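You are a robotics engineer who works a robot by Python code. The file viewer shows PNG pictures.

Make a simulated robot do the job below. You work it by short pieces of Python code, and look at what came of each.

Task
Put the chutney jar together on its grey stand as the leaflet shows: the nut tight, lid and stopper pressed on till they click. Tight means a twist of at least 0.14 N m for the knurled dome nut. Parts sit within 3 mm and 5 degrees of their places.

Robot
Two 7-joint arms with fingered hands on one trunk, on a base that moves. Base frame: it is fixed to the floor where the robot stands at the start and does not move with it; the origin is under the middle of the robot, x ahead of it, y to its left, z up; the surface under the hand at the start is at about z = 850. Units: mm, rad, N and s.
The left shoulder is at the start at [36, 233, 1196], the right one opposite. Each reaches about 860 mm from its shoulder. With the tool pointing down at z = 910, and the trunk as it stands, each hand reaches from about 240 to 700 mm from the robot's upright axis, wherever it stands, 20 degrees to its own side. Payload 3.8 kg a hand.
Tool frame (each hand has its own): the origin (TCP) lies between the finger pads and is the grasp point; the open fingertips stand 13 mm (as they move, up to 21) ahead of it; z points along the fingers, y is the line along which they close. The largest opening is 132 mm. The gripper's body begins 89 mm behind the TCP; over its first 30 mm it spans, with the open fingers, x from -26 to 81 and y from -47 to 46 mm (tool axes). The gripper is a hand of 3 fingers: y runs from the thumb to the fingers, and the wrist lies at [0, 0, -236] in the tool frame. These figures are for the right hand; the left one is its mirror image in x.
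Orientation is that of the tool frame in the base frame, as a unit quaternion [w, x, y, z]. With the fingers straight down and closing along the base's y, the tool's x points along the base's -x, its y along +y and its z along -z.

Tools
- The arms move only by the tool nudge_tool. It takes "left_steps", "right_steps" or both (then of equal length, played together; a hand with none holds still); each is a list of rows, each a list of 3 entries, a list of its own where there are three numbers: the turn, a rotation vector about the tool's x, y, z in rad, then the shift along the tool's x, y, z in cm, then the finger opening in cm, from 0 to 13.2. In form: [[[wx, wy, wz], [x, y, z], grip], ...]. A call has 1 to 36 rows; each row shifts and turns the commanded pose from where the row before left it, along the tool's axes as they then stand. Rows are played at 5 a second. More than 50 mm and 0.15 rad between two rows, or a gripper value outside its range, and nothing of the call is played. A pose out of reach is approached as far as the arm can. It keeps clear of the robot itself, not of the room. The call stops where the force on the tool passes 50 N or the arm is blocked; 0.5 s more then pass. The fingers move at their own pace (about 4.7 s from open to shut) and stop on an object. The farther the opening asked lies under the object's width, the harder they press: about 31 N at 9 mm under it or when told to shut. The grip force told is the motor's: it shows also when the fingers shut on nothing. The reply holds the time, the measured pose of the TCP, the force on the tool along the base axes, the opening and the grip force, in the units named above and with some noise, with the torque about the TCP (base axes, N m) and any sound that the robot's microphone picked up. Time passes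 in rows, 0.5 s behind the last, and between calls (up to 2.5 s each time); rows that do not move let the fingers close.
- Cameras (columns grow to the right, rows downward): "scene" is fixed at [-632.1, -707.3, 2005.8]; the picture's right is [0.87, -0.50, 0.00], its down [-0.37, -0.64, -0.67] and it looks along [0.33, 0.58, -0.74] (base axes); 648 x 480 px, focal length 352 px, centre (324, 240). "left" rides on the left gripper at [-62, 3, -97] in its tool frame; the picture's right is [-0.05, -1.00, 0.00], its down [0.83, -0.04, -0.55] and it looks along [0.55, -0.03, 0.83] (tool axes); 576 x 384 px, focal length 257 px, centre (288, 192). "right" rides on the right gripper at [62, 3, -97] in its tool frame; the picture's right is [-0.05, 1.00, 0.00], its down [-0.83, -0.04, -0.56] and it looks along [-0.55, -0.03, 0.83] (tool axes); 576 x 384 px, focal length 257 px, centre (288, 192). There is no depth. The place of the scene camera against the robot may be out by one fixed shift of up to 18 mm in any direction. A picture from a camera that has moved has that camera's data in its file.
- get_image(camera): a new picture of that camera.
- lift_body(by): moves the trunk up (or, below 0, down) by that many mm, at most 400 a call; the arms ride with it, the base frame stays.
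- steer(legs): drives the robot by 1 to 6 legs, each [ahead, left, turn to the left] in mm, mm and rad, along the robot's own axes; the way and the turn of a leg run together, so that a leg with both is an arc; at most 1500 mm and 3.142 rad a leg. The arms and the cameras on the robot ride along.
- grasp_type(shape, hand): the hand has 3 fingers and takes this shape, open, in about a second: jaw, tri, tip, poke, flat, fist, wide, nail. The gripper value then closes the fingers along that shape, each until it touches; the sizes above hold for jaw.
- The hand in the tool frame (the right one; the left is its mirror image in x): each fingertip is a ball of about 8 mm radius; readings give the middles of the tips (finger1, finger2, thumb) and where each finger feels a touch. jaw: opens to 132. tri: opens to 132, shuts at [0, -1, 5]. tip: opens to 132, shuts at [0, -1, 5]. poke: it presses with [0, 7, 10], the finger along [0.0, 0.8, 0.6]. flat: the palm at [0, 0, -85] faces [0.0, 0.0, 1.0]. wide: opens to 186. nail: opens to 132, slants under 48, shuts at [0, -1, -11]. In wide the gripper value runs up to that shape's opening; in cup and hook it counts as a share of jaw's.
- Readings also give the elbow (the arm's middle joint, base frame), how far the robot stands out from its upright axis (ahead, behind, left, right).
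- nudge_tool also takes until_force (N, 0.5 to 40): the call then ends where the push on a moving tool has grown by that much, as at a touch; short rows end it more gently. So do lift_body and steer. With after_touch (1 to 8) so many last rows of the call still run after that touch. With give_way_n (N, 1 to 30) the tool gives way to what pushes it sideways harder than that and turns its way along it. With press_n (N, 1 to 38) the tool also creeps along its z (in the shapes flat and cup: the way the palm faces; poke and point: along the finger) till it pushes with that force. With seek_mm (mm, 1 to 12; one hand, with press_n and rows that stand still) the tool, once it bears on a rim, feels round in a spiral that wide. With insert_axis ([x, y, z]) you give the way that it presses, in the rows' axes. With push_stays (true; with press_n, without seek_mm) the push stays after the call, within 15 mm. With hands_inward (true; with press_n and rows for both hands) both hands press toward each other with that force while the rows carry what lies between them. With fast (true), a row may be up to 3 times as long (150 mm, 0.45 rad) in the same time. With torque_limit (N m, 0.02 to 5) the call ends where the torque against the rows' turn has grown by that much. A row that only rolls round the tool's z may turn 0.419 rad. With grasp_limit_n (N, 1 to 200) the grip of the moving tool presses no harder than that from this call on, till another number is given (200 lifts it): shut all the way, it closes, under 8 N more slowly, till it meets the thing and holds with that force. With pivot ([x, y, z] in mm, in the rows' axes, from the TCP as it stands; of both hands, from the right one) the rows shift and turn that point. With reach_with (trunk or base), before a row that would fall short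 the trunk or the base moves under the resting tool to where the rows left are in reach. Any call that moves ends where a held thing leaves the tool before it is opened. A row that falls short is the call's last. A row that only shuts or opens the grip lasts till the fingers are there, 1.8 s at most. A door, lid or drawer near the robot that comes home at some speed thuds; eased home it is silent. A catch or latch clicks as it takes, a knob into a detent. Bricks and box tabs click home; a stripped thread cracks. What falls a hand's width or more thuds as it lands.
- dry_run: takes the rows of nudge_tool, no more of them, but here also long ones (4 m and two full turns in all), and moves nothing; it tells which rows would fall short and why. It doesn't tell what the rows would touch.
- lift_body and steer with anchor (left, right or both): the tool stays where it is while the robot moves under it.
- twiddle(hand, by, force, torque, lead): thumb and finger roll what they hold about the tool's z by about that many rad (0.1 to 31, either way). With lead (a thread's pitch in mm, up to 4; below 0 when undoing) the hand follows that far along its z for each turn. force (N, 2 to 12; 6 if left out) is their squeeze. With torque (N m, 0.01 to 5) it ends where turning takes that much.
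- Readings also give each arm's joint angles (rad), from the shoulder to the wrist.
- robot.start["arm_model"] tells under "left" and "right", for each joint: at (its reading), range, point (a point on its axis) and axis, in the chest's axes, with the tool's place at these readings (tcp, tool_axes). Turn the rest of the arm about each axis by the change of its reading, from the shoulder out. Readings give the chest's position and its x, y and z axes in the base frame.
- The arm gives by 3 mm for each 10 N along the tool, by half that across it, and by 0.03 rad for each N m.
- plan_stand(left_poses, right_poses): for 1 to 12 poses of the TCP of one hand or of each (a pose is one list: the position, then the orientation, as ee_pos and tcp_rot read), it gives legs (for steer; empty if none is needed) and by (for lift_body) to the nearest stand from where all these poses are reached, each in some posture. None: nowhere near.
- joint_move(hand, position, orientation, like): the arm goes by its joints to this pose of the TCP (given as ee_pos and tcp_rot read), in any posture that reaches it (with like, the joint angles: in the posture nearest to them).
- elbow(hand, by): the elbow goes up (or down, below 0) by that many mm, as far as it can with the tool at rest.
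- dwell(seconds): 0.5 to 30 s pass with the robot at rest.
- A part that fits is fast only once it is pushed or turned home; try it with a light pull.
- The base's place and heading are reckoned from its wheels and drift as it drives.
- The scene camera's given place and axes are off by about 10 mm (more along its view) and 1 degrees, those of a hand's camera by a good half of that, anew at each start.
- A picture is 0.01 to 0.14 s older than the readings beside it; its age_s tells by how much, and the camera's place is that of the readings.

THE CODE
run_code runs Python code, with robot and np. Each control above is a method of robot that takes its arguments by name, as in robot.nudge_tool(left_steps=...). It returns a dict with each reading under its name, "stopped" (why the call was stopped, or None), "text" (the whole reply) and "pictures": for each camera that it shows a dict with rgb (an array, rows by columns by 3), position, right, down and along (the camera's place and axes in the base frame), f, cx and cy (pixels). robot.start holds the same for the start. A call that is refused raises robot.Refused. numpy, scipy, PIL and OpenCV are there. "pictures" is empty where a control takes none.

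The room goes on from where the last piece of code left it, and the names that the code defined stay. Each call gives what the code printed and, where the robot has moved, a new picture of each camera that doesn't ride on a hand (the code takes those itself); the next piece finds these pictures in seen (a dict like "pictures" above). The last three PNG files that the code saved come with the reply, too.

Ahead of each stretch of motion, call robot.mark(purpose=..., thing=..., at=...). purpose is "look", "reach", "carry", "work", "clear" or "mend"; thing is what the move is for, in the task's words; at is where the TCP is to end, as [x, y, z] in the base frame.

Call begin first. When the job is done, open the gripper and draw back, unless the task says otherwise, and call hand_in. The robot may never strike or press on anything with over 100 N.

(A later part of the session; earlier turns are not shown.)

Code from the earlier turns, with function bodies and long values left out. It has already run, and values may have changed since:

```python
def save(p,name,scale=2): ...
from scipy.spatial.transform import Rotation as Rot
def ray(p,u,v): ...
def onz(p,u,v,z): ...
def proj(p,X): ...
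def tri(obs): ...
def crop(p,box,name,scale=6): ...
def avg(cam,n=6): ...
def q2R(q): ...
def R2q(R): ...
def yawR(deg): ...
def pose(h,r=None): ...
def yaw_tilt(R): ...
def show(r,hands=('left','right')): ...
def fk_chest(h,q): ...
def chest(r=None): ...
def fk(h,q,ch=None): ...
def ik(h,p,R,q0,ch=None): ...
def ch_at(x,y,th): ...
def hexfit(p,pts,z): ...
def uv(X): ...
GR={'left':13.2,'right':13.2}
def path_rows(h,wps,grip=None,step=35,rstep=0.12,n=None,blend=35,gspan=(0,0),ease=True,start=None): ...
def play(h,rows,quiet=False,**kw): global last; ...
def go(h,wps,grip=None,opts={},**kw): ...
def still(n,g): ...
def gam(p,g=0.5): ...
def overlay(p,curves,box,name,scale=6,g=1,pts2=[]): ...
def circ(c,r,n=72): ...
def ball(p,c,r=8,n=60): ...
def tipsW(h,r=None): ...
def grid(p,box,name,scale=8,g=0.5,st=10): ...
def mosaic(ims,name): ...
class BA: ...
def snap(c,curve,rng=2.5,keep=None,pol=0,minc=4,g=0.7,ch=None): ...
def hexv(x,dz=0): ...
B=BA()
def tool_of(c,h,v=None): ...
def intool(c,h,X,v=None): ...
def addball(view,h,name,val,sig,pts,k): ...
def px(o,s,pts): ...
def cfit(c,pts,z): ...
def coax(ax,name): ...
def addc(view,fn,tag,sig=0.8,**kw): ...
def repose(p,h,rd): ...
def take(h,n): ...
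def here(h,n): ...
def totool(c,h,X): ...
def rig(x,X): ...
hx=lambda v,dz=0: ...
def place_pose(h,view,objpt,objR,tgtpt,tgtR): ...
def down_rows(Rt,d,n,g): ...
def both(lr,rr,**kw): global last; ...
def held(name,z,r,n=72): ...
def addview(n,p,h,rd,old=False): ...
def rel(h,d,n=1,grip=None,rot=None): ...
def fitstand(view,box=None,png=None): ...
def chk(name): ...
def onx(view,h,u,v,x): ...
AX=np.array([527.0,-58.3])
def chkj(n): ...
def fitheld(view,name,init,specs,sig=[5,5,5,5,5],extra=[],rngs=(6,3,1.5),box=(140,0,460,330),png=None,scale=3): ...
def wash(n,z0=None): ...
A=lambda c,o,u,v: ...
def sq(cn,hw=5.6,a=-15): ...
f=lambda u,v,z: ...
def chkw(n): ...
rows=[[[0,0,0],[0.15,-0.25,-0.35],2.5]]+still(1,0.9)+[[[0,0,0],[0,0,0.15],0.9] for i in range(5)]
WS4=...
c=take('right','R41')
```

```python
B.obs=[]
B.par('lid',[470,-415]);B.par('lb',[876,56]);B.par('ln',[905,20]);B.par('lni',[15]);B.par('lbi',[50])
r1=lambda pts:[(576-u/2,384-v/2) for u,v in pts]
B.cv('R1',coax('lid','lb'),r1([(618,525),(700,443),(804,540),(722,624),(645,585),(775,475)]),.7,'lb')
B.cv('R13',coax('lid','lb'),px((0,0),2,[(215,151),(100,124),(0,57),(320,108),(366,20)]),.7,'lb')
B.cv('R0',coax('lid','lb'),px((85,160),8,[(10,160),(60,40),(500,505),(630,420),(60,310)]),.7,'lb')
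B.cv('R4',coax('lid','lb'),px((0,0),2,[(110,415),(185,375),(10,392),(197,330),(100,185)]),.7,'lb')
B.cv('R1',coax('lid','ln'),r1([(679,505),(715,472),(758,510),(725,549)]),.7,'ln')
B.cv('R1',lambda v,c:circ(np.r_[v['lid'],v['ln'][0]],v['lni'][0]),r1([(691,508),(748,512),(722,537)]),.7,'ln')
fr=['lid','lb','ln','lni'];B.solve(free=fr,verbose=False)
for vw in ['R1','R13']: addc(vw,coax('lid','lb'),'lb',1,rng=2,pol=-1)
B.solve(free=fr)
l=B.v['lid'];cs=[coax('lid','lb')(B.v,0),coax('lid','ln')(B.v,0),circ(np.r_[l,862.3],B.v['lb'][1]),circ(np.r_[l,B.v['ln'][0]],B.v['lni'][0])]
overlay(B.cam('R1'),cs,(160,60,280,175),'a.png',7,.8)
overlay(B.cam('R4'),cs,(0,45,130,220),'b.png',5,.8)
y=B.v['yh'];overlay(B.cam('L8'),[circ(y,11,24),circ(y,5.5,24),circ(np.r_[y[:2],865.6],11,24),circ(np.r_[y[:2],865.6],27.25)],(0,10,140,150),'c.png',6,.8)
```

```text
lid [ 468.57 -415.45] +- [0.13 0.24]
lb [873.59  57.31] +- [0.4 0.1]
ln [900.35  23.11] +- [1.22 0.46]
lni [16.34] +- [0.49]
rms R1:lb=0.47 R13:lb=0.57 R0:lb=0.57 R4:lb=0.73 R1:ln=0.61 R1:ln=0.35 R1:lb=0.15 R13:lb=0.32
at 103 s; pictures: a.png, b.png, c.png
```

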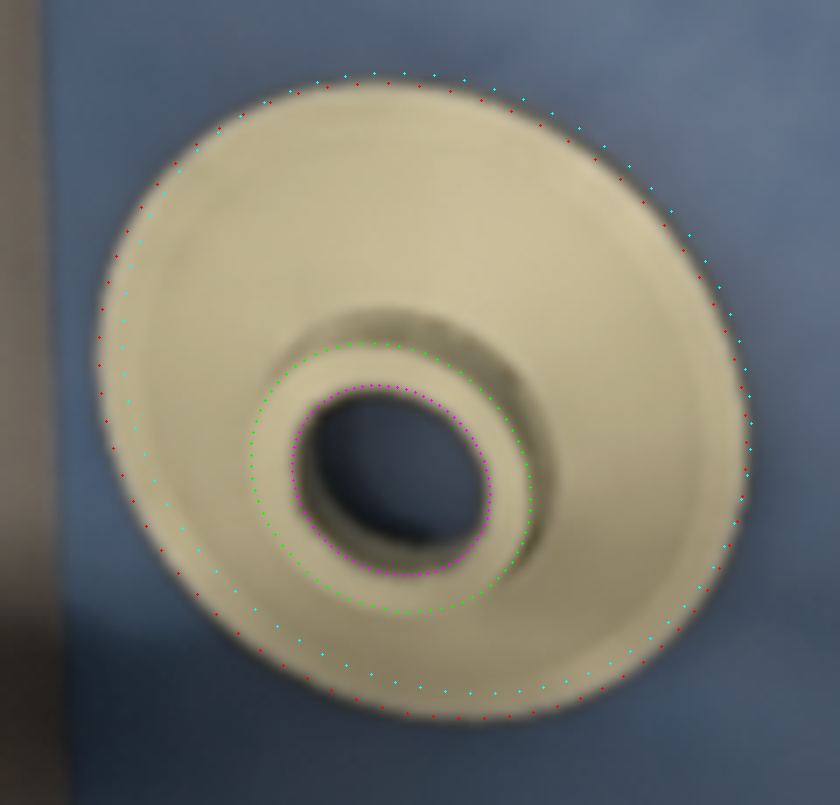

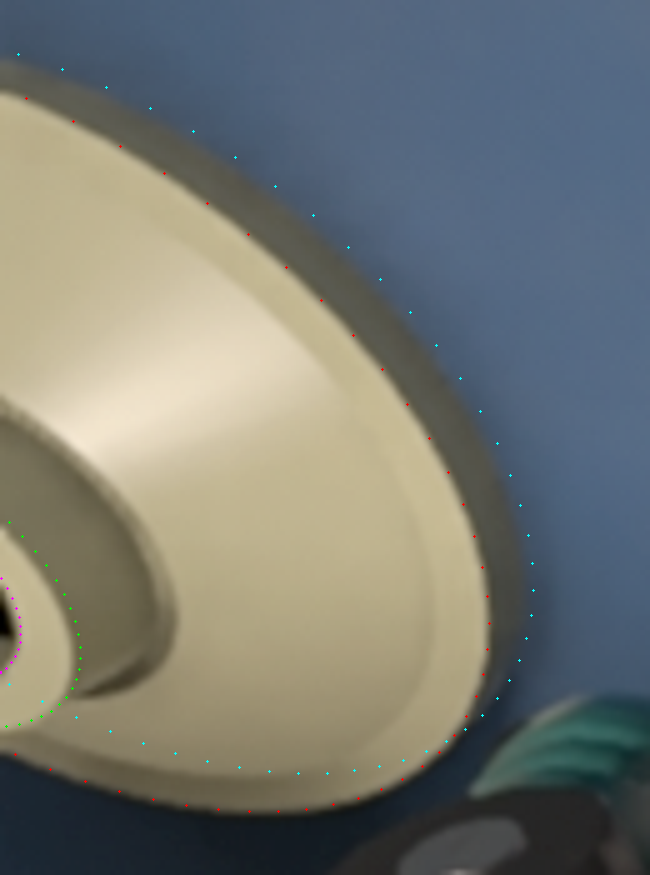

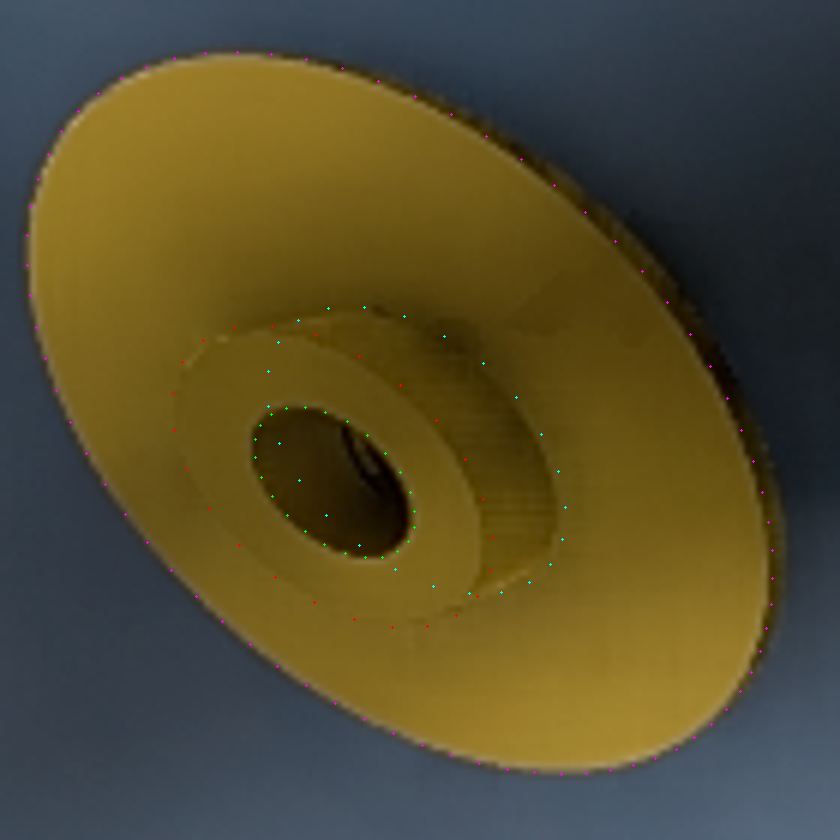

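```python
y=B.v['yh'];t=y[:2]-yawR(55).apply([0,2,0])[:2]
robot.mark(purpose='reach',thing='yellow disc (left hand), lid (right hand)',at=[t[0],t[1],880])
p,Rr=here('right','R41');cl=take('left','L25')
rr=path_rows('right',[((p[0],p[1],1010),None),((505,-190,1000),yawR(15)),((l[0],l[1]-0.5,945),yawR(0))],grip=6.0,gspan=(0.25,0.3),start=(p,Rr),n=16)
lr=still(3,4.0)+path_rows('left',[((t[0],t[1],890),yawR(55))],grip=3.0,start=here('left','L25'),n=13)
both(lr,rr)
YS=[(0,27.25,dict(pol=-1,ch=[1,0,-.7],keep=lambda q,n:n[1]>.6,minc=10)),(0,27.25,dict(pol=-1,ch=[1,0,0],keep=lambda q,n:n[1]<-.6,minc=8)),(9,5.4,dict(pol=1,ch=[1,0,0]))]
c=take('left','L26');x=fitheld('L26','hy',np.r_[y[:2],865.6,0,0],YS,sig=[3,3,1,1e-3,1e-3],rngs=(5,2,1.5),png='a.png',box=(180,80,430,260),scale=4);print(totool(c,'left',x[:3]))
c=take('right','R42');overlay(c,cs,(0,0,576,384),'b.png',2,.8)
```

```text
L25 tool est [598.   98.9 985.2]
t 106.9 stopped: None
left pos [579.4, 46.6, 890.9] yaw,ty,tx [55.18 -0.26  0.  ] F [-0.3, -0.2, -0.5] T [0.01, 0.02, 0.0] w 29.6 gf 0.1
   tips [[-12.3, 22.6, 4.9], [12.2, 22.8, 5.8], [0.5, -23.8, 4.0]] q [1.792, 1.054, -1.798, 1.73, -1.398, 1.126, 0.365]
right pos [468.6, -415.5, 942.5] yaw,ty,tx [ 0.11 -0.   -0.11] F [0.9, -0.3, 0.1] T [-0.01, 0.0, 0.02] w 59.6 gf 0.2
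   tips [[12.0, 38.6, 4.9], [-12.7, 38.0, 6.0], [-0.2, -39.3, 4.5]] q [1.229, 1.368, -0.99, 2.199, 1.578, -1.546, -0.461]
   left joints allow a turn about the tool's z of : [3.316, -2.967]
   right joints allow a turn about the tool's z of : [3.316, -2.443]
[ 322.  351. 1252.] [ 474. -565. 1185.]
L26 tool est [579.5  47.  890.8]
hy [577.32  48.16 865.25   0.    -0.  ] +- [0.08 0.13 0.25 0.   0.  ]
rms L26:hy=0.30 L26:hy=0.27 L26:hy=0.11
[ 0.344  2.604 25.536]
R42 tool est [ 468.4 -415.2  942.1]
at 107 s; pictures: scene, a.png, b.png
```

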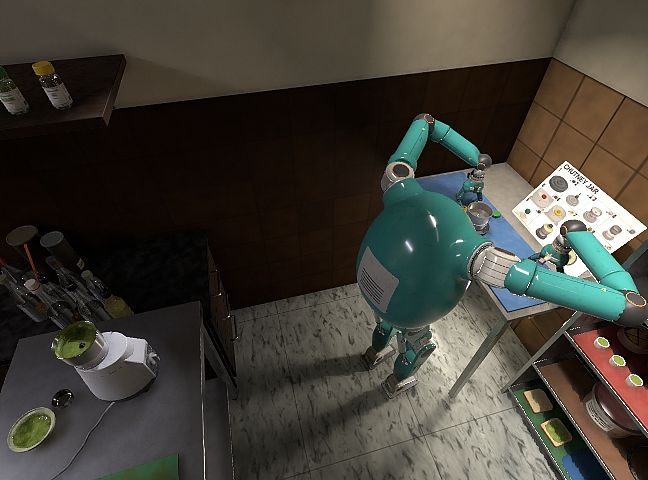

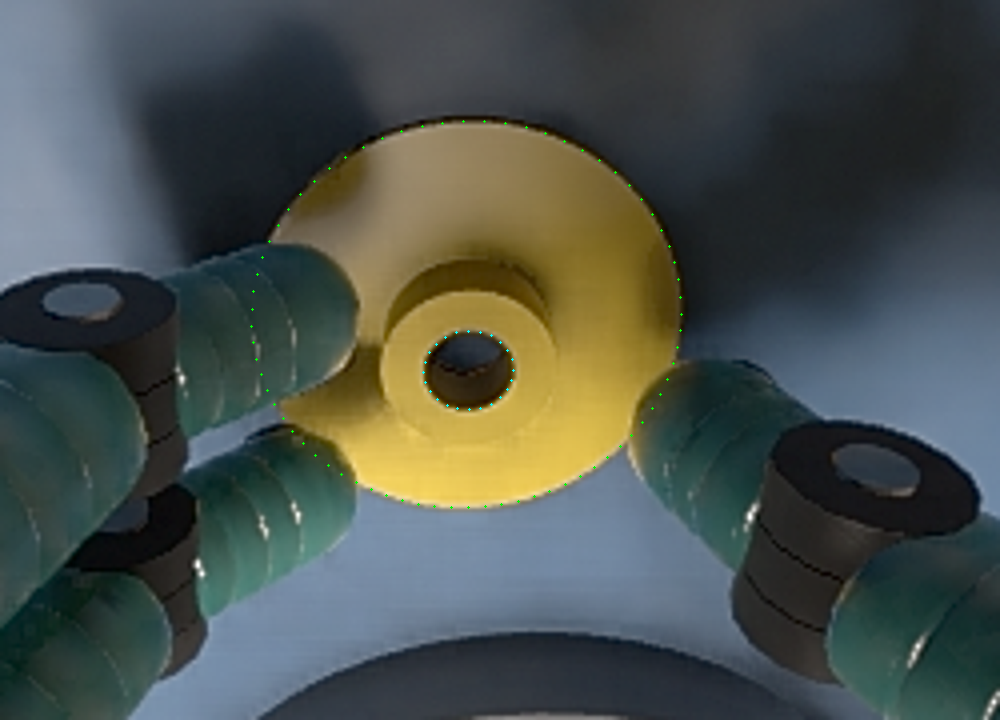

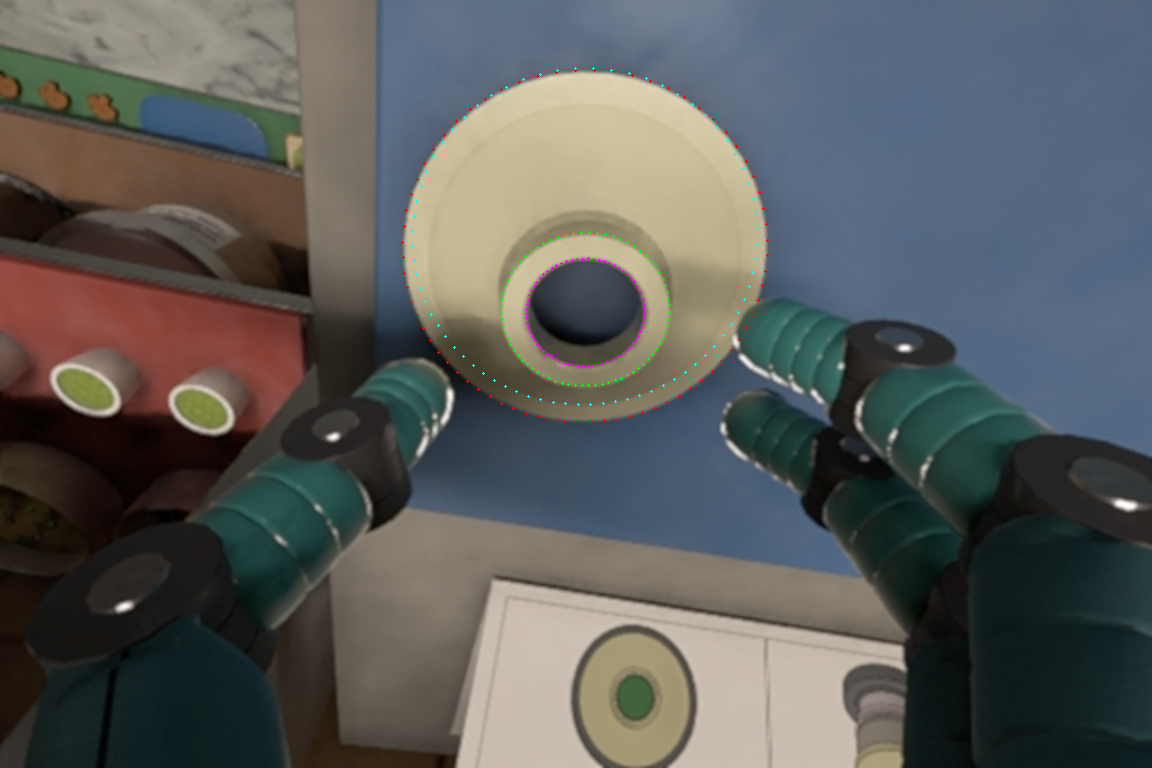

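```python
rows=[[[0,0,0],[0.02,0.03,0.35],2.1],[[0,0,0],[0.01,0.03,0.35],2.1]]+[[[0,0,0],[0,0,0.125],2.1] for i in range(5)]
play('left',rows,until_force=2)
play('left',still(3,0.6),grasp_limit_n=4)
c=take('left','L27');x=fitheld('L27','hy',np.r_[x[:3],0,0],YS,sig=[3,3,1,1e-3,1e-3],rngs=(5,2,1.5),png='b.png',box=(180,80,430,260),scale=4);yoff=totool(c,'left',x[:3]);print(yoff)
robot.mark(purpose='carry',thing='yellow disc',at=[AX[0],AX[1],945])
play('left',rel('left',[0,0,6],1)+rel('left',[0,0,24],2))
c=take('left','L28');x=fitheld('L28','hy',np.r_[intool(c,'left',yoff),0,0],YS,sig=[3,3,3,5,5],rngs=(4,2,1.5),png='a.png',box=(180,80,430,260),scale=4);print(totool(c,'left',x[:3]))
```

```text
t 108.9 stopped: stopped in row 7 (left hand): the force on the tool changed by as much as was asked; the commanded pose now lies on the row's line, as far along as the tool got
left pos [578.6, 47.4, 880.2] yaw,ty,tx [55.18 -0.26  0.  ] F [0.6, 1.1, 1.4] T [0.01, 0.0, -0.01] w 21.2 gf 0.1
   tips [[-11.2, 18.5, 4.5], [11.9, 19.2, 4.7], [0.2, -19.5, 3.7]] q [1.773, 1.045, -1.803, 1.728, -1.417, 1.108, 0.374]
   left_touch : [None, None, [1.3, -21.3, 15.3]]
   left joints allow a turn about the tool's z of : [3.316, -2.618]
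   stopped in row 7 (left hand) : the force on the tool changed by as much as was asked; the commanded pose now lies on the row's line, as far along as the tool got
   elbow uv [ 328.  350. 1244.]
t 110.1 stopped: None
left pos [578.6, 47.4, 880.2] yaw,ty,tx [55.18 -0.1   0.05] F [-0.2, 0.2, 0.9] T [0.01, 0.0, -0.06] w 13.6 gf 4.6
   tips [[-12.6, 15.2, 5.4], [12.1, 14.4, 5.0], [-0.7, -14.3, 4.5]] q [1.773, 1.044, -1.803, 1.726, -1.415, 1.108, 0.374]
   left_mean force : [0.08, 0.06, 0.64]
   left_touch : [[-8.3, 9.6, 6.4], [6.9, 8.7, 6.3], [0.9, -8.0, 5.7]]
   right_mean force : [0.05, 0.12, 0.0]
   left joints allow a turn about the tool's z of : [3.316, -2.618]
   elbow uv [ 328.  350. 1244.]
L27 tool est [579.   47.  879.8]
hy [577.26  48.78 865.33   0.    -0.  ] +- [0.08 0.12 0.25 0.   0.  ]
rms L27:hy=0.26 L27:hy=0.40 L27:hy=0.15
[-0.458  2.447 14.487]
t 111.1 stopped: None
left pos [579.2, 47.9, 909.1] yaw,ty,tx [55.18 -0.26  0.  ] F [-1.5, -1.2, -0.8] T [-0.02, -0.01, 0.01] w 12.9 gf 3.5
   tips [[-12.6, 15.2, 5.4], [12.1, 14.4, 5.0], [-0.7, -14.3, 4.5]] q [1.817, 1.077, -1.777, 1.747, -1.381, 1.161, 0.365]
   left_touch : [[-8.4, 9.5, 6.7], [7.1, 9.3, 6.5], [1.5, -8.4, 5.6]]
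   left joints allow a turn about the tool's z of : [3.316, -2.967]
   elbow uv [ 317.  352. 1257.]
L28 tool est [579.1  47.9 909. ]
hy [577.35  50.02 895.09  -0.96   1.34] +- [0.12 0.19 0.34 0.5  0.83]
rms L28:hy=0.22 L28:hy=0.64 L28:hy=0.15
[-0.722  2.675 13.914]
at 111 s; pictures: scene, b.png, a.png
```

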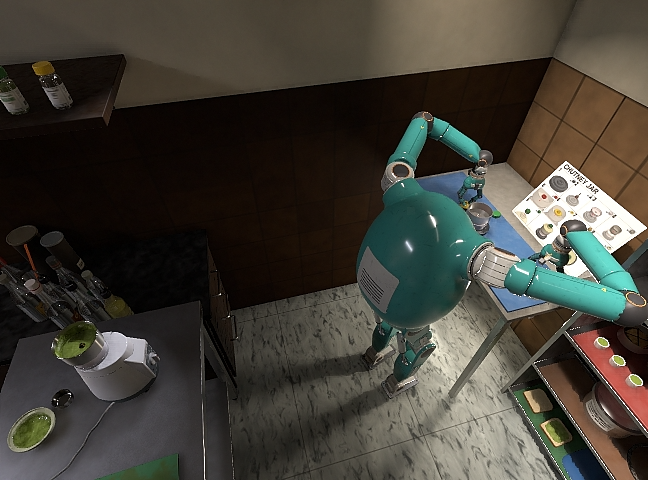

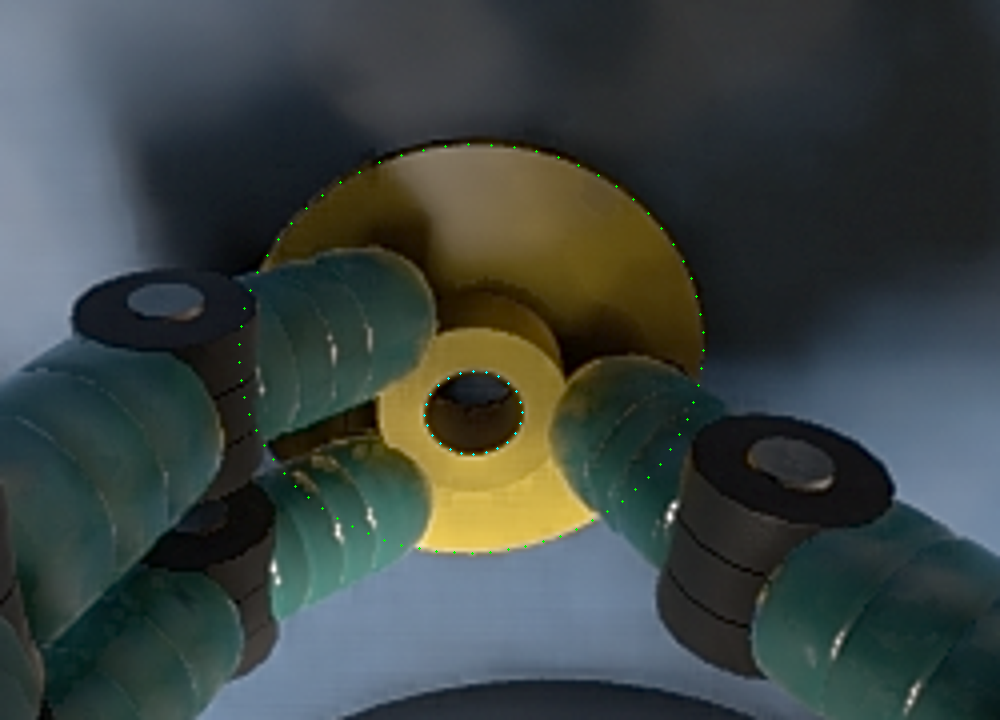

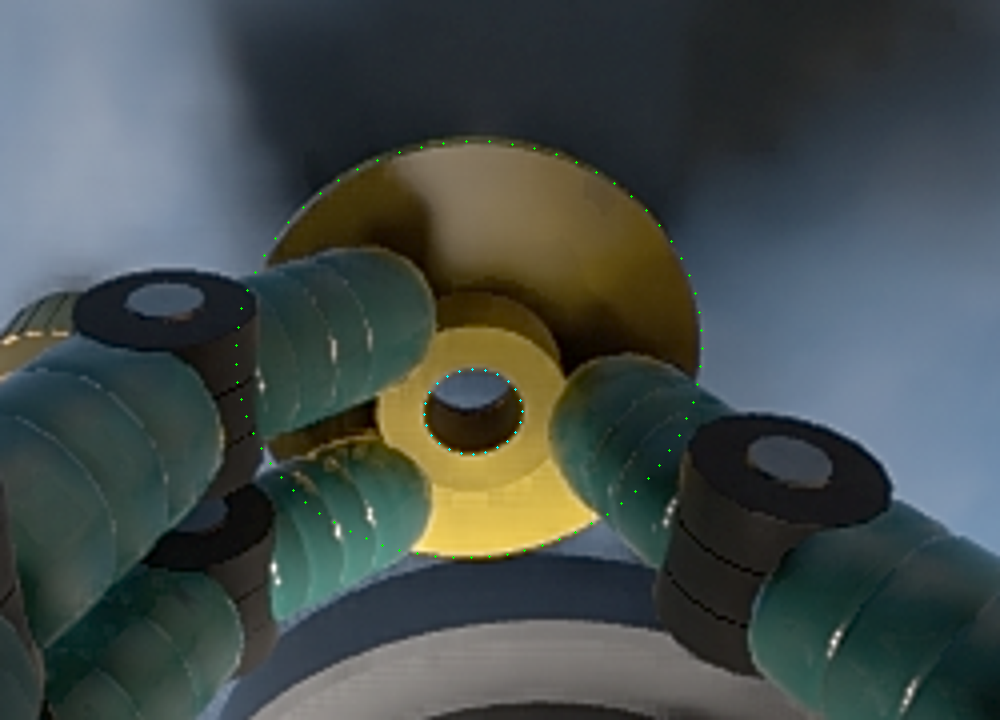

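```python
AX=np.array([527.0,-58.4]);t=AX-yawR(55).apply([-.5,2.5,0])[:2]
p,Rr=here('left','L28')
go('left',[((p[0],p[1],1005),None),((t[0]+5,t[1]+10,1003),None),((t[0],t[1],980),yawR(55))],start=(p,Rr),step=25,blend=25)
def chky(n):
    c=take('left',n);o=tool_of(c,'left')[0]
    x=fitheld(n,'hy',np.r_[intool(c,'left',yoff),0,0],[(0,27.25,dict(pol=-1,ch=[.5,.5,-1],keep=lambda q,n:n[1]>.8 or (n[0]>.7 and n[1]<0),minc=10)),(9,5.4,dict(pol=0))],sig=[3,3,.5,3,3],rngs=(4,2,1.5))
    j=fitheld(n,'rim',np.r_[AX,965.8,0,0],[(0,52.55,dict(pol=-1,ch=[1,0,-.5],keep=lambda q,n:-.75<n[1]<-.1)),(0,49.56,dict(pol=1,keep=lambda q,n:n[1]<-.1))],sig=[3,3,3,1e-3,1e-3],rngs=(4,1.5))
    print('disc-rim',x[:3]-j[:3],x[3:])
    overlay(c,[held('hy',0,27.25)(B.v,c),circ(j[:3],49.56),circ(j[:3]+[0,0,-21.5],2.8,10),held('hy',9,5.4,16)(B.v,c)],(120,40,480,330),'a.png',3,.7)
chky('L29')
```

```text
t 113.9 stopped: None
left pos [529.4, -61.4, 982.1] yaw,ty,tx [54.92  0.41  0.04] F [0.8, -0.3, 0.3] T [0.0, 0.04, 0.01] w 13.4 gf 3.9
   tips [[-12.6, 15.2, 5.4], [12.1, 14.4, 5.0], [-0.7, -14.3, 4.5]] q [2.005, 0.925, -1.707, 1.864, -1.267, 1.25, 0.642]
   left_touch : [[-9.0, 9.0, 4.8], [6.9, 8.8, 6.0], [0.8, -8.0, 6.1]]
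   left joints allow a turn about the tool's z of : [3.665, -2.793]
   elbow uv [ 349.  302. 1303.]
L29 tool est [529.2 -61.3 981.4]
hy [527.12 -59.61 966.74   0.34   2.67] +- [0.1  0.26 0.38 0.46 0.64]
rms L29:hy=0.27 L29:hy=0.22
rim [526.83 -59.23 965.     0.     0.  ] +- [0.08 0.06 0.31 0.   0.  ]
rms L29:rim=0.50 L29:rim=0.38
disc-rim [ 0.29  -0.372  1.74 ] [0.342 2.674]
at 114 s; pictures: scene, a.png
```

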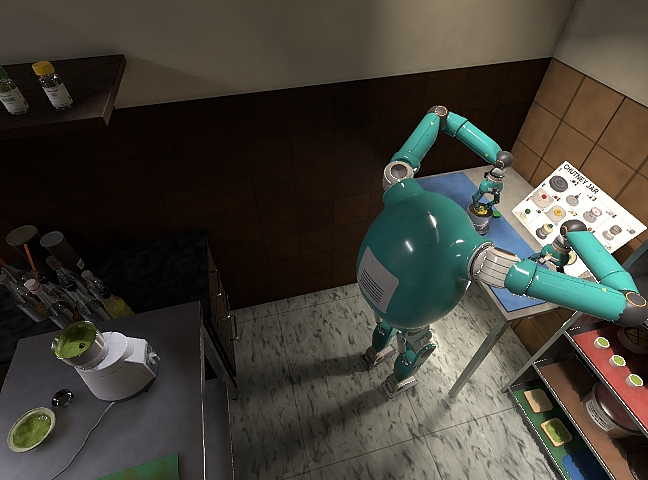

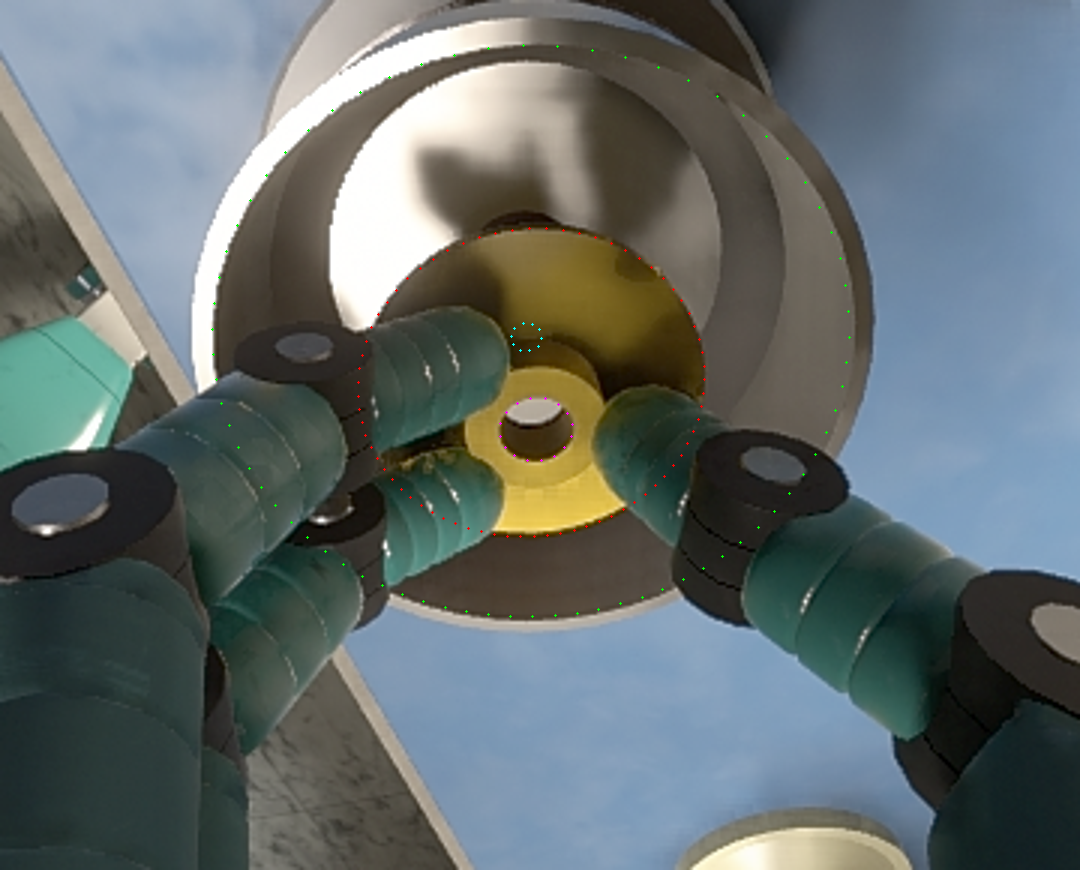

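```python
p,Rr=here('left','L29');Rt=Rot.from_euler('y',-2,degrees=True)*Rr
rows=path_rows('left',[(p+[-1.1,0.8,-14],Rt)],start=(p,Rr),n=3,ease=False)+down_rows(Rt,16,6,GR['left'])
play('left',rows,until_force=1.8)
chky('L30')
```

```text
t 116.0 stopped: None
left pos [527.1, -59.2, 948.9] yaw,ty,tx [54.93 -1.59  0.18] F [-0.2, -0.1, -0.2] T [0.02, 0.0, 0.01] w 13.4 gf 3.8
   tips [[-12.6, 15.2, 5.4], [12.1, 14.4, 5.0], [-0.7, -14.3, 4.5]] q [1.965, 0.913, -1.738, 1.908, -1.367, 1.185, 0.707]
   left_touch : [[-8.9, 9.1, 4.8], [7.2, 9.2, 5.9], [0.4, -8.7, 6.3]]
   left joints allow a turn about the tool's z of : [3.665, -2.793]
   elbow uv [ 352.  302. 1291.]
L30 tool est [527.6 -59.5 949.2]
hy [526.13 -57.73 934.56   1.11  -0.54] +- [0.21 0.3  0.48 0.49 0.91]
rms L30:hy=0.27 L30:hy=0.58
rim [527.55 -58.5  963.91   0.     0.  ] +- [0.06 0.04 0.2  0.   0.  ]
rms L30:rim=0.25 L30:rim=0.48
disc-rim [ -1.427   0.77  -29.353] [ 1.111 -0.54 ]
at 116 s; pictures: scene, a.png
```

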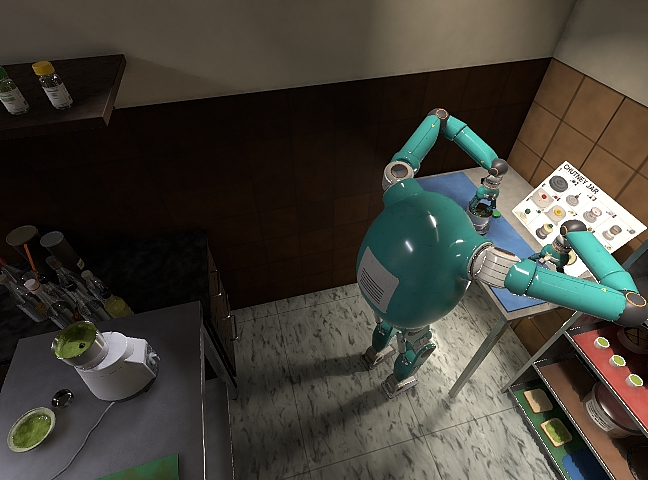

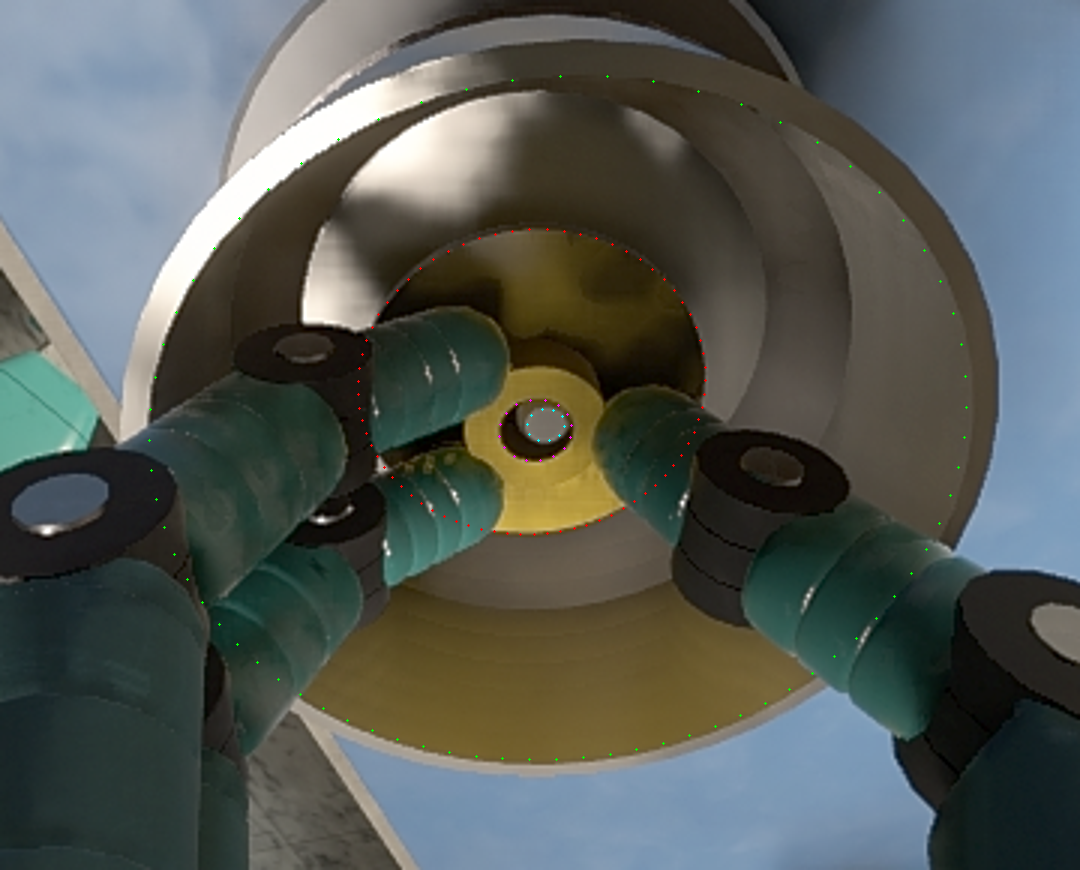

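```python
play('left',rel('left',[1.0,-0.65,-1.5],1)+rel('left',[0,0,-9],6),until_force=2)
chky('L31')
```

```text
t 117.8 stopped: None
left pos [529.3, -60.8, 938.3] yaw,ty,tx [54.77 -1.64  0.07] F [-0.7, 0.4, -0.4] T [-0.04, -0.01, 0.0] w 13.5 gf 4.2
   tips [[-12.6, 15.2, 5.4], [12.1, 14.4, 5.0], [-0.7, -14.3, 4.5]] q [1.946, 0.899, -1.745, 1.895, -1.386, 1.169, 0.709]
   left_touch : [[-9.1, 9.6, 5.7], [6.3, 8.8, 6.5], [0.6, -8.2, 6.0]]
   left joints allow a turn about the tool's z of : [3.665, -2.793]
   elbow uv [ 356.  301. 1284.]
L31 tool est [529.5 -60.8 938.9]
hy [528.31 -58.68 924.37   2.2   -0.53] +- [0.23 0.3  0.48 0.55 1.09]
rms L31:hy=0.08 L31:hy=0.31
rim [527.   -58.66 964.66  -0.     0.  ] +- [0.07 0.05 0.17 0.   0.  ]
rms L31:rim=0.26 L31:rim=0.26
disc-rim [  1.307  -0.015 -40.29 ] [ 2.198 -0.528]
at 118 s; pictures: scene, a.png
```

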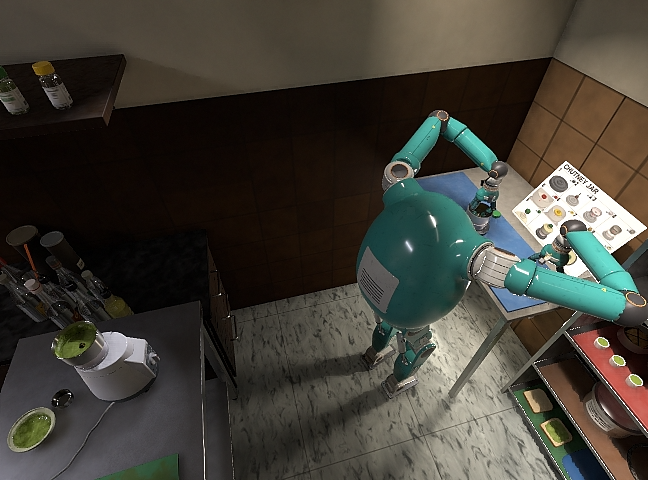

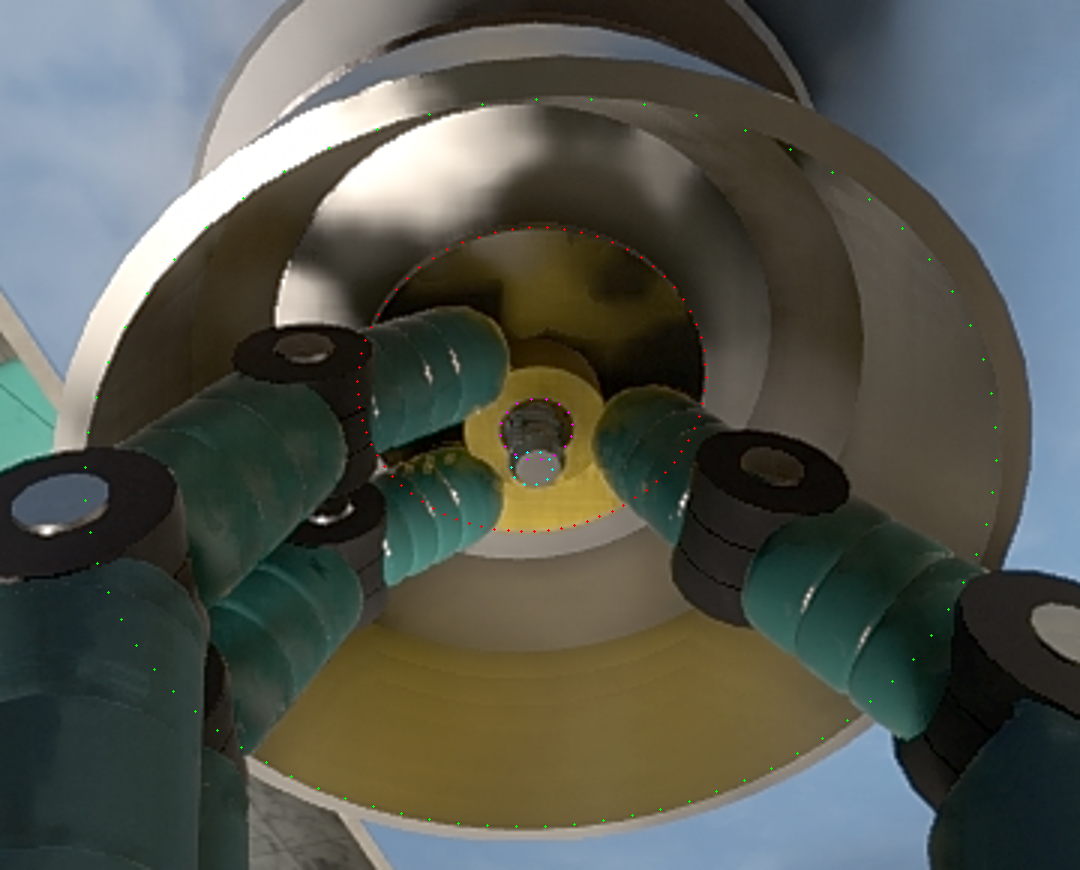

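```python
robot.mark(purpose='clear',thing='yellow disc',at=[529,-61,1000])
play('left',still(1,1.9))
yoff0=yoff.copy();yoff=yoff0+[0,0,2.8];chky('L32')
grid(B.cam('L32'),(265,145,335,215),'b.png',10,.6)
```

```text
t 118.8 stopped: None
left pos [529.5, -60.9, 938.5] yaw,ty,tx [54.77 -1.64  0.07] F [0.3, -0.3, 1.6] T [-0.01, 0.02, 0.0] w 16.2 gf 0.0
   tips [[-11.6, 17.2, 5.3], [12.4, 16.2, 4.9], [0.8, -17.9, 5.0]] q [1.946, 0.899, -1.745, 1.895, -1.386, 1.171, 0.709]
   left_mean force : [-0.08, 0.19, -0.11]
   right_mean force : [-0.17, -0.25, -0.26]
   left joints allow a turn about the tool's z of : [3.665, -2.793]
   elbow uv [ 356.  301. 1284.]
L32 tool est [529.7 -60.8 939. ]
hy [527.76 -58.22 921.83   0.27   0.02] +- [0.19 0.29 0.48 0.46 0.83]
rms L32:hy=0.06 L32:hy=0.31
rim [526.95 -58.61 964.69  -0.     0.  ] +- [0.06 0.04 0.16 0.   0.  ]
rms L32:rim=0.22 L32:rim=0.24
disc-rim [  0.813   0.392 -42.86 ] [0.266 0.02 ]
at 119 s; pictures: scene, a.png, b.png
```

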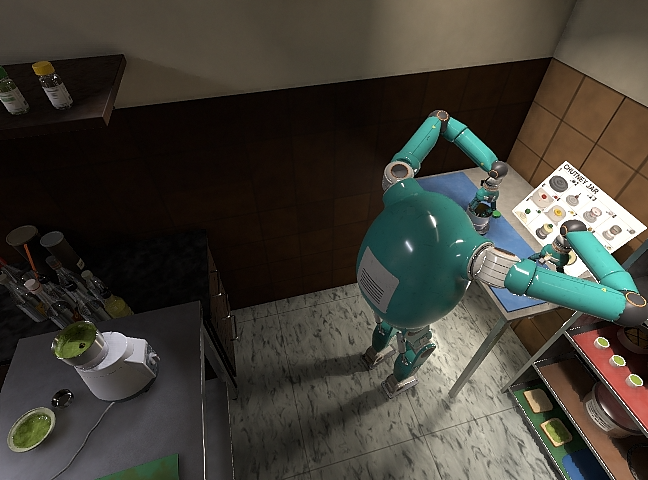

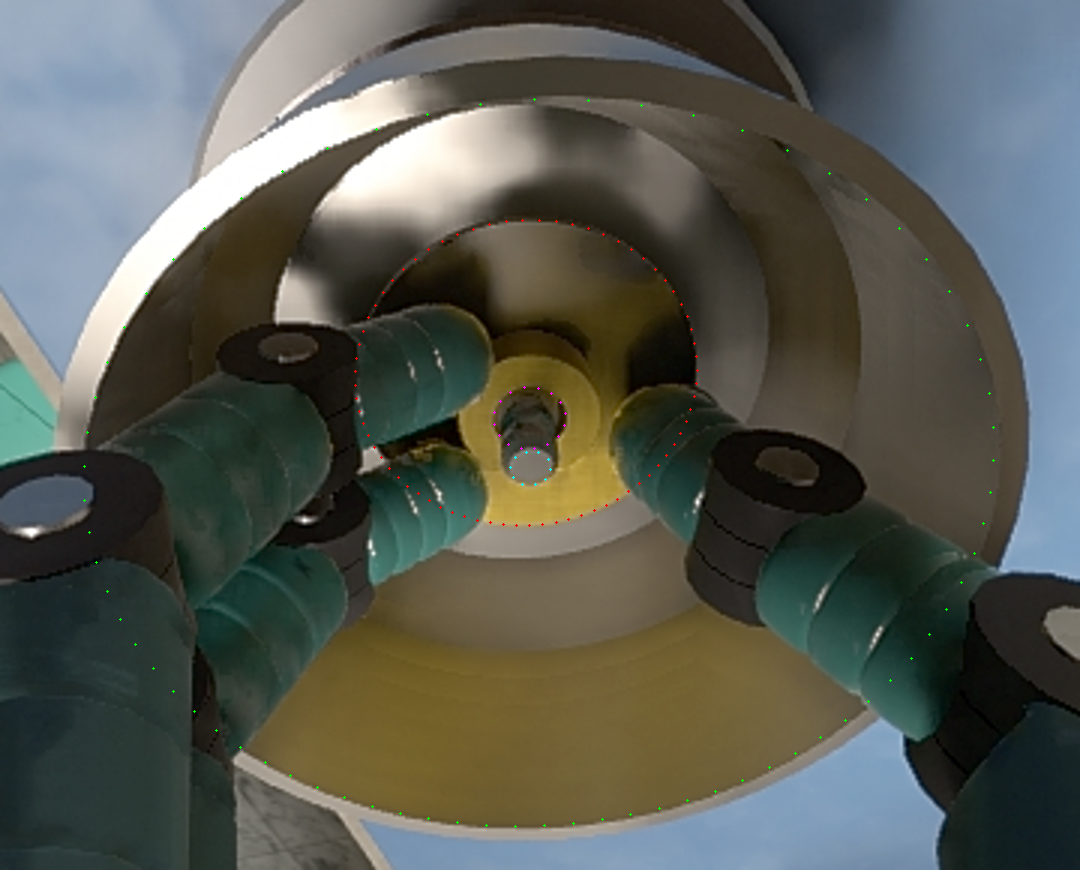

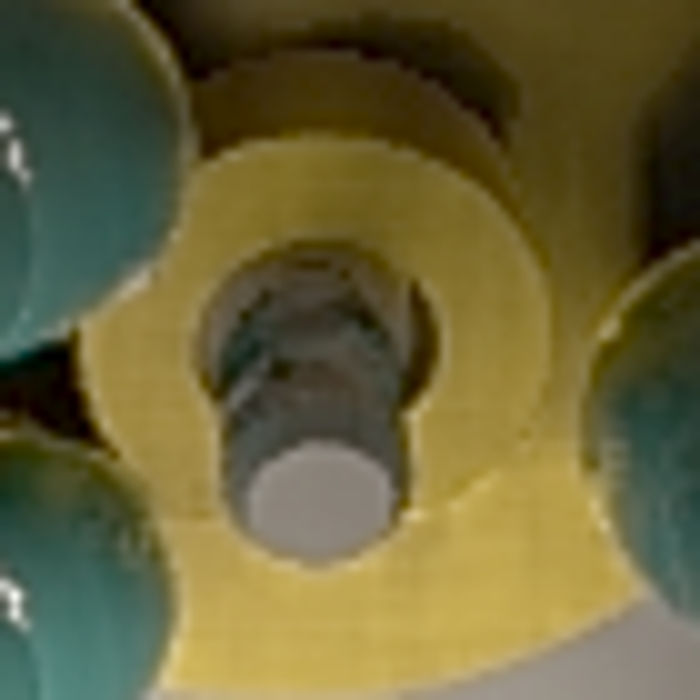

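```python
n0=B.v['nut'];t=n0-yawR(90).apply([0,2,0])[:2]
robot.mark(purpose='reach',thing='dome nut',at=[t[0],t[1],878.5])
p,Rr=here('left','L32')
go('left',[((p[0],p[1],1002),yawR(60)),((t[0],t[1],1002),yawR(85)),((t[0],t[1],905),yawR(90))],grip=3.6,gspan=(0.15,0.2),start=(p,Rr),step=28,blend=28)
c=take('left','L33')
ncs=lambda:[circ(np.r_[B.v['nut'],z],r,36) for z,r in [(862.5,13.1),(877,13.1),(883,11)]]
overlay(c,ncs(),(250,110,350,200),'a.png',9,.7)
overlay(B.cam('L16'),ncs(),(420,275,490,340),'b.png',12,.7)
overlay(B.cam('R7'),ncs(),(470,90,570,170),'c.png',9,.7)
```

```text
t 122.0 stopped: None
left pos [519.8, 65.8, 906.5] yaw,ty,tx [89.84 -0.    0.16] F [-0.4, 0.9, 0.8] T [0.0, -0.01, -0.01] w 34.3 gf 0.0
   tips [[-12.2, 25.8, 5.3], [12.0, 26.0, 4.3], [0.5, -27.5, 5.7]] q [1.864, 1.204, -1.864, 1.993, -1.445, 1.098, 1.086]
   left joints allow a turn about the tool's z of : [4.014, -1.92]
   elbow uv [ 283.  373. 1274.]
L33 tool est [520.3  65.8 906.1]
at 122 s; pictures: scene, a.png, b.png, c.png
```

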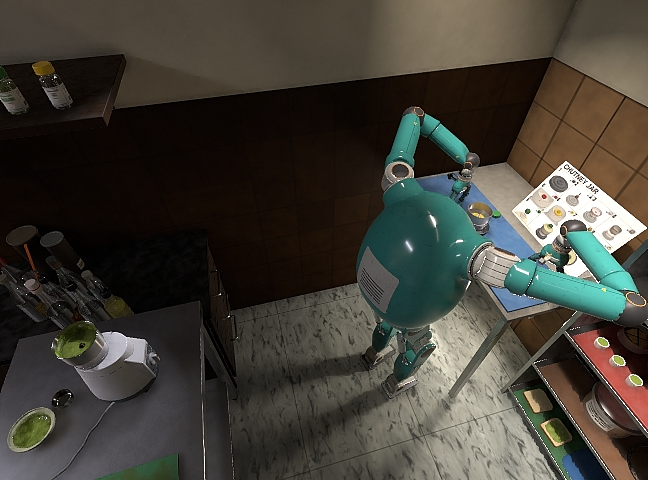

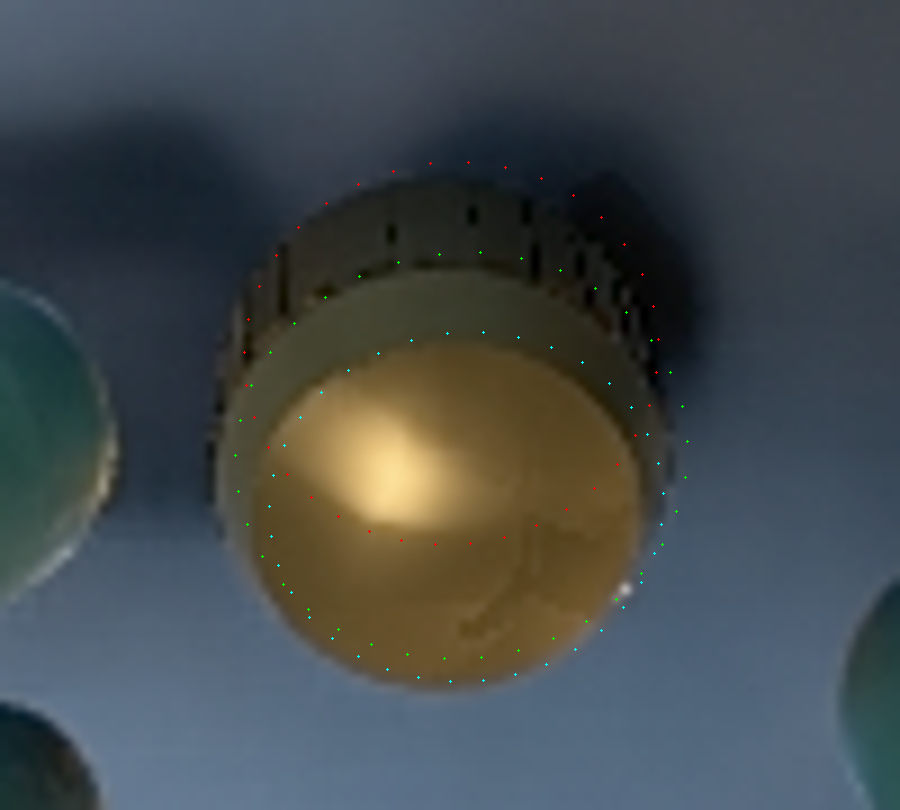

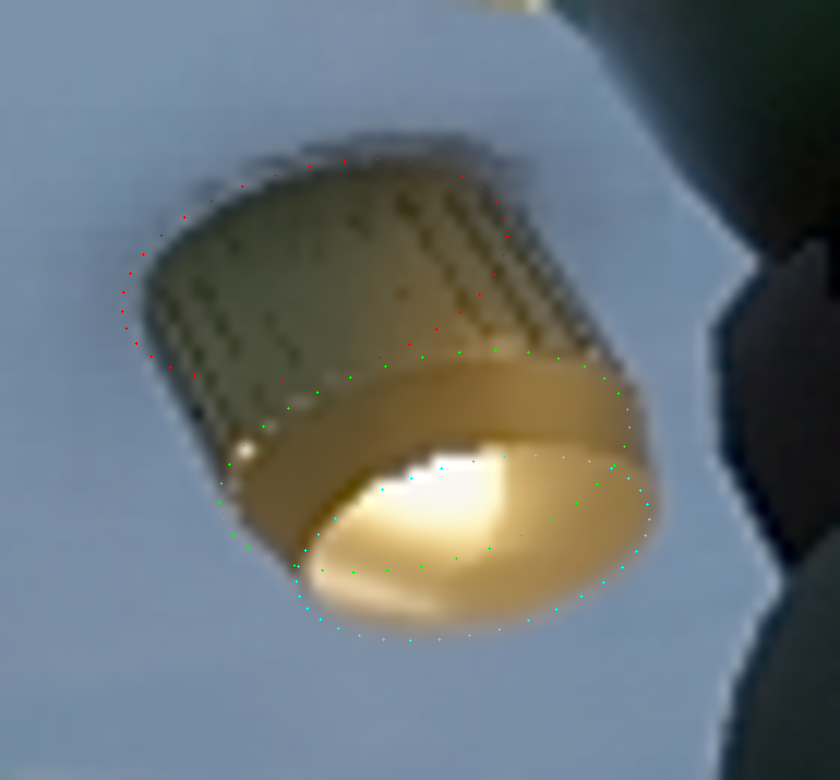

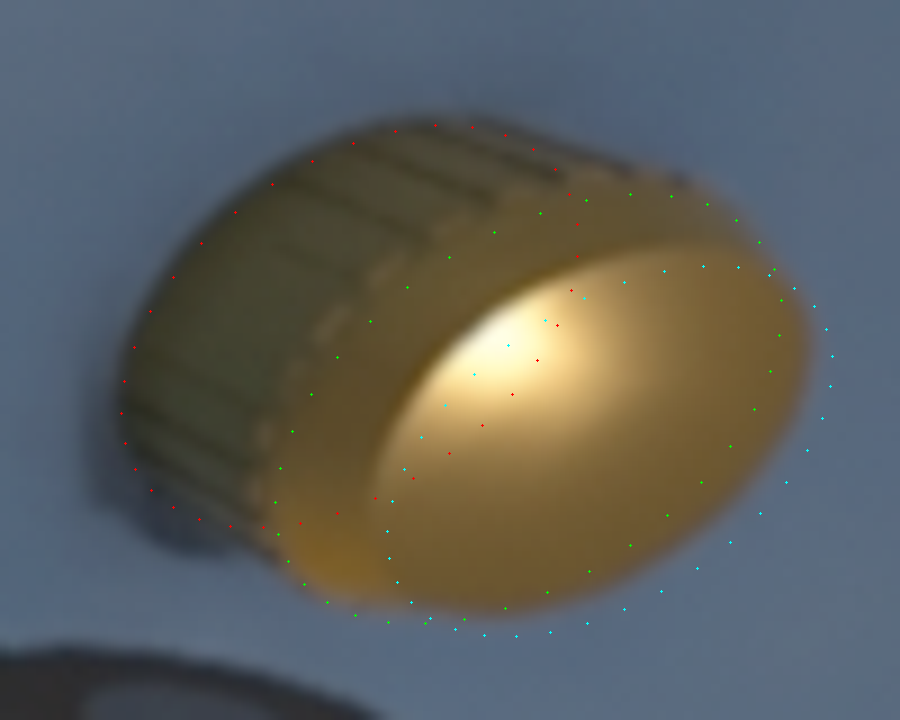

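```python
p,Rr=here('left','L33')
go('left',[((521.0,63.7,878.0),yawR(90))],grip=3.0,start=(p,Rr),n=4,gspan=(0.4,1))
c=take('left','L34')
NS=[(19.7,11.0,dict(pol=-1,ch=[1,0,-.7],keep=lambda q,n:abs(n[1])>.4,minc=6)),(14,13.1,dict(pol=-1,keep=lambda q,n:n[1]<-.7,minc=2))]
x=fitheld('L34','hn',[519.0,63.7,862.3,0,0],NS[:1],sig=[3,3,.7,1e-3,1e-3],rngs=(5,2,1.5),png='b.png',box=(230,120,380,240),scale=7);print(totool(c,'left',x[:3]))
```

```text
t 123.3 stopped: None
left pos [521.8, 63.4, 876.1] yaw,ty,tx [89.84 -0.    0.16] F [0.1, -0.1, 0.1] T [0.02, -0.03, 0.02] w 28.2 gf 0.1
   tips [[-12.4, 23.7, 5.4], [11.8, 21.9, 5.0], [-0.4, -23.5, 4.1]] q [1.808, 1.166, -1.876, 1.972, -1.499, 1.054, 1.11]
   left joints allow a turn about the tool's z of : [4.014, -1.92]
   elbow uv [ 293.  373. 1257.]
L34 tool est [521.9  63.5 876.8]
hn [520.3   64.17 861.75   0.    -0.  ] +- [0.08 0.21 0.32 0.   0.  ]
rms L34:hn=0.29
[-0.625  1.617 15.043]
at 123 s; pictures: scene, b.png
```

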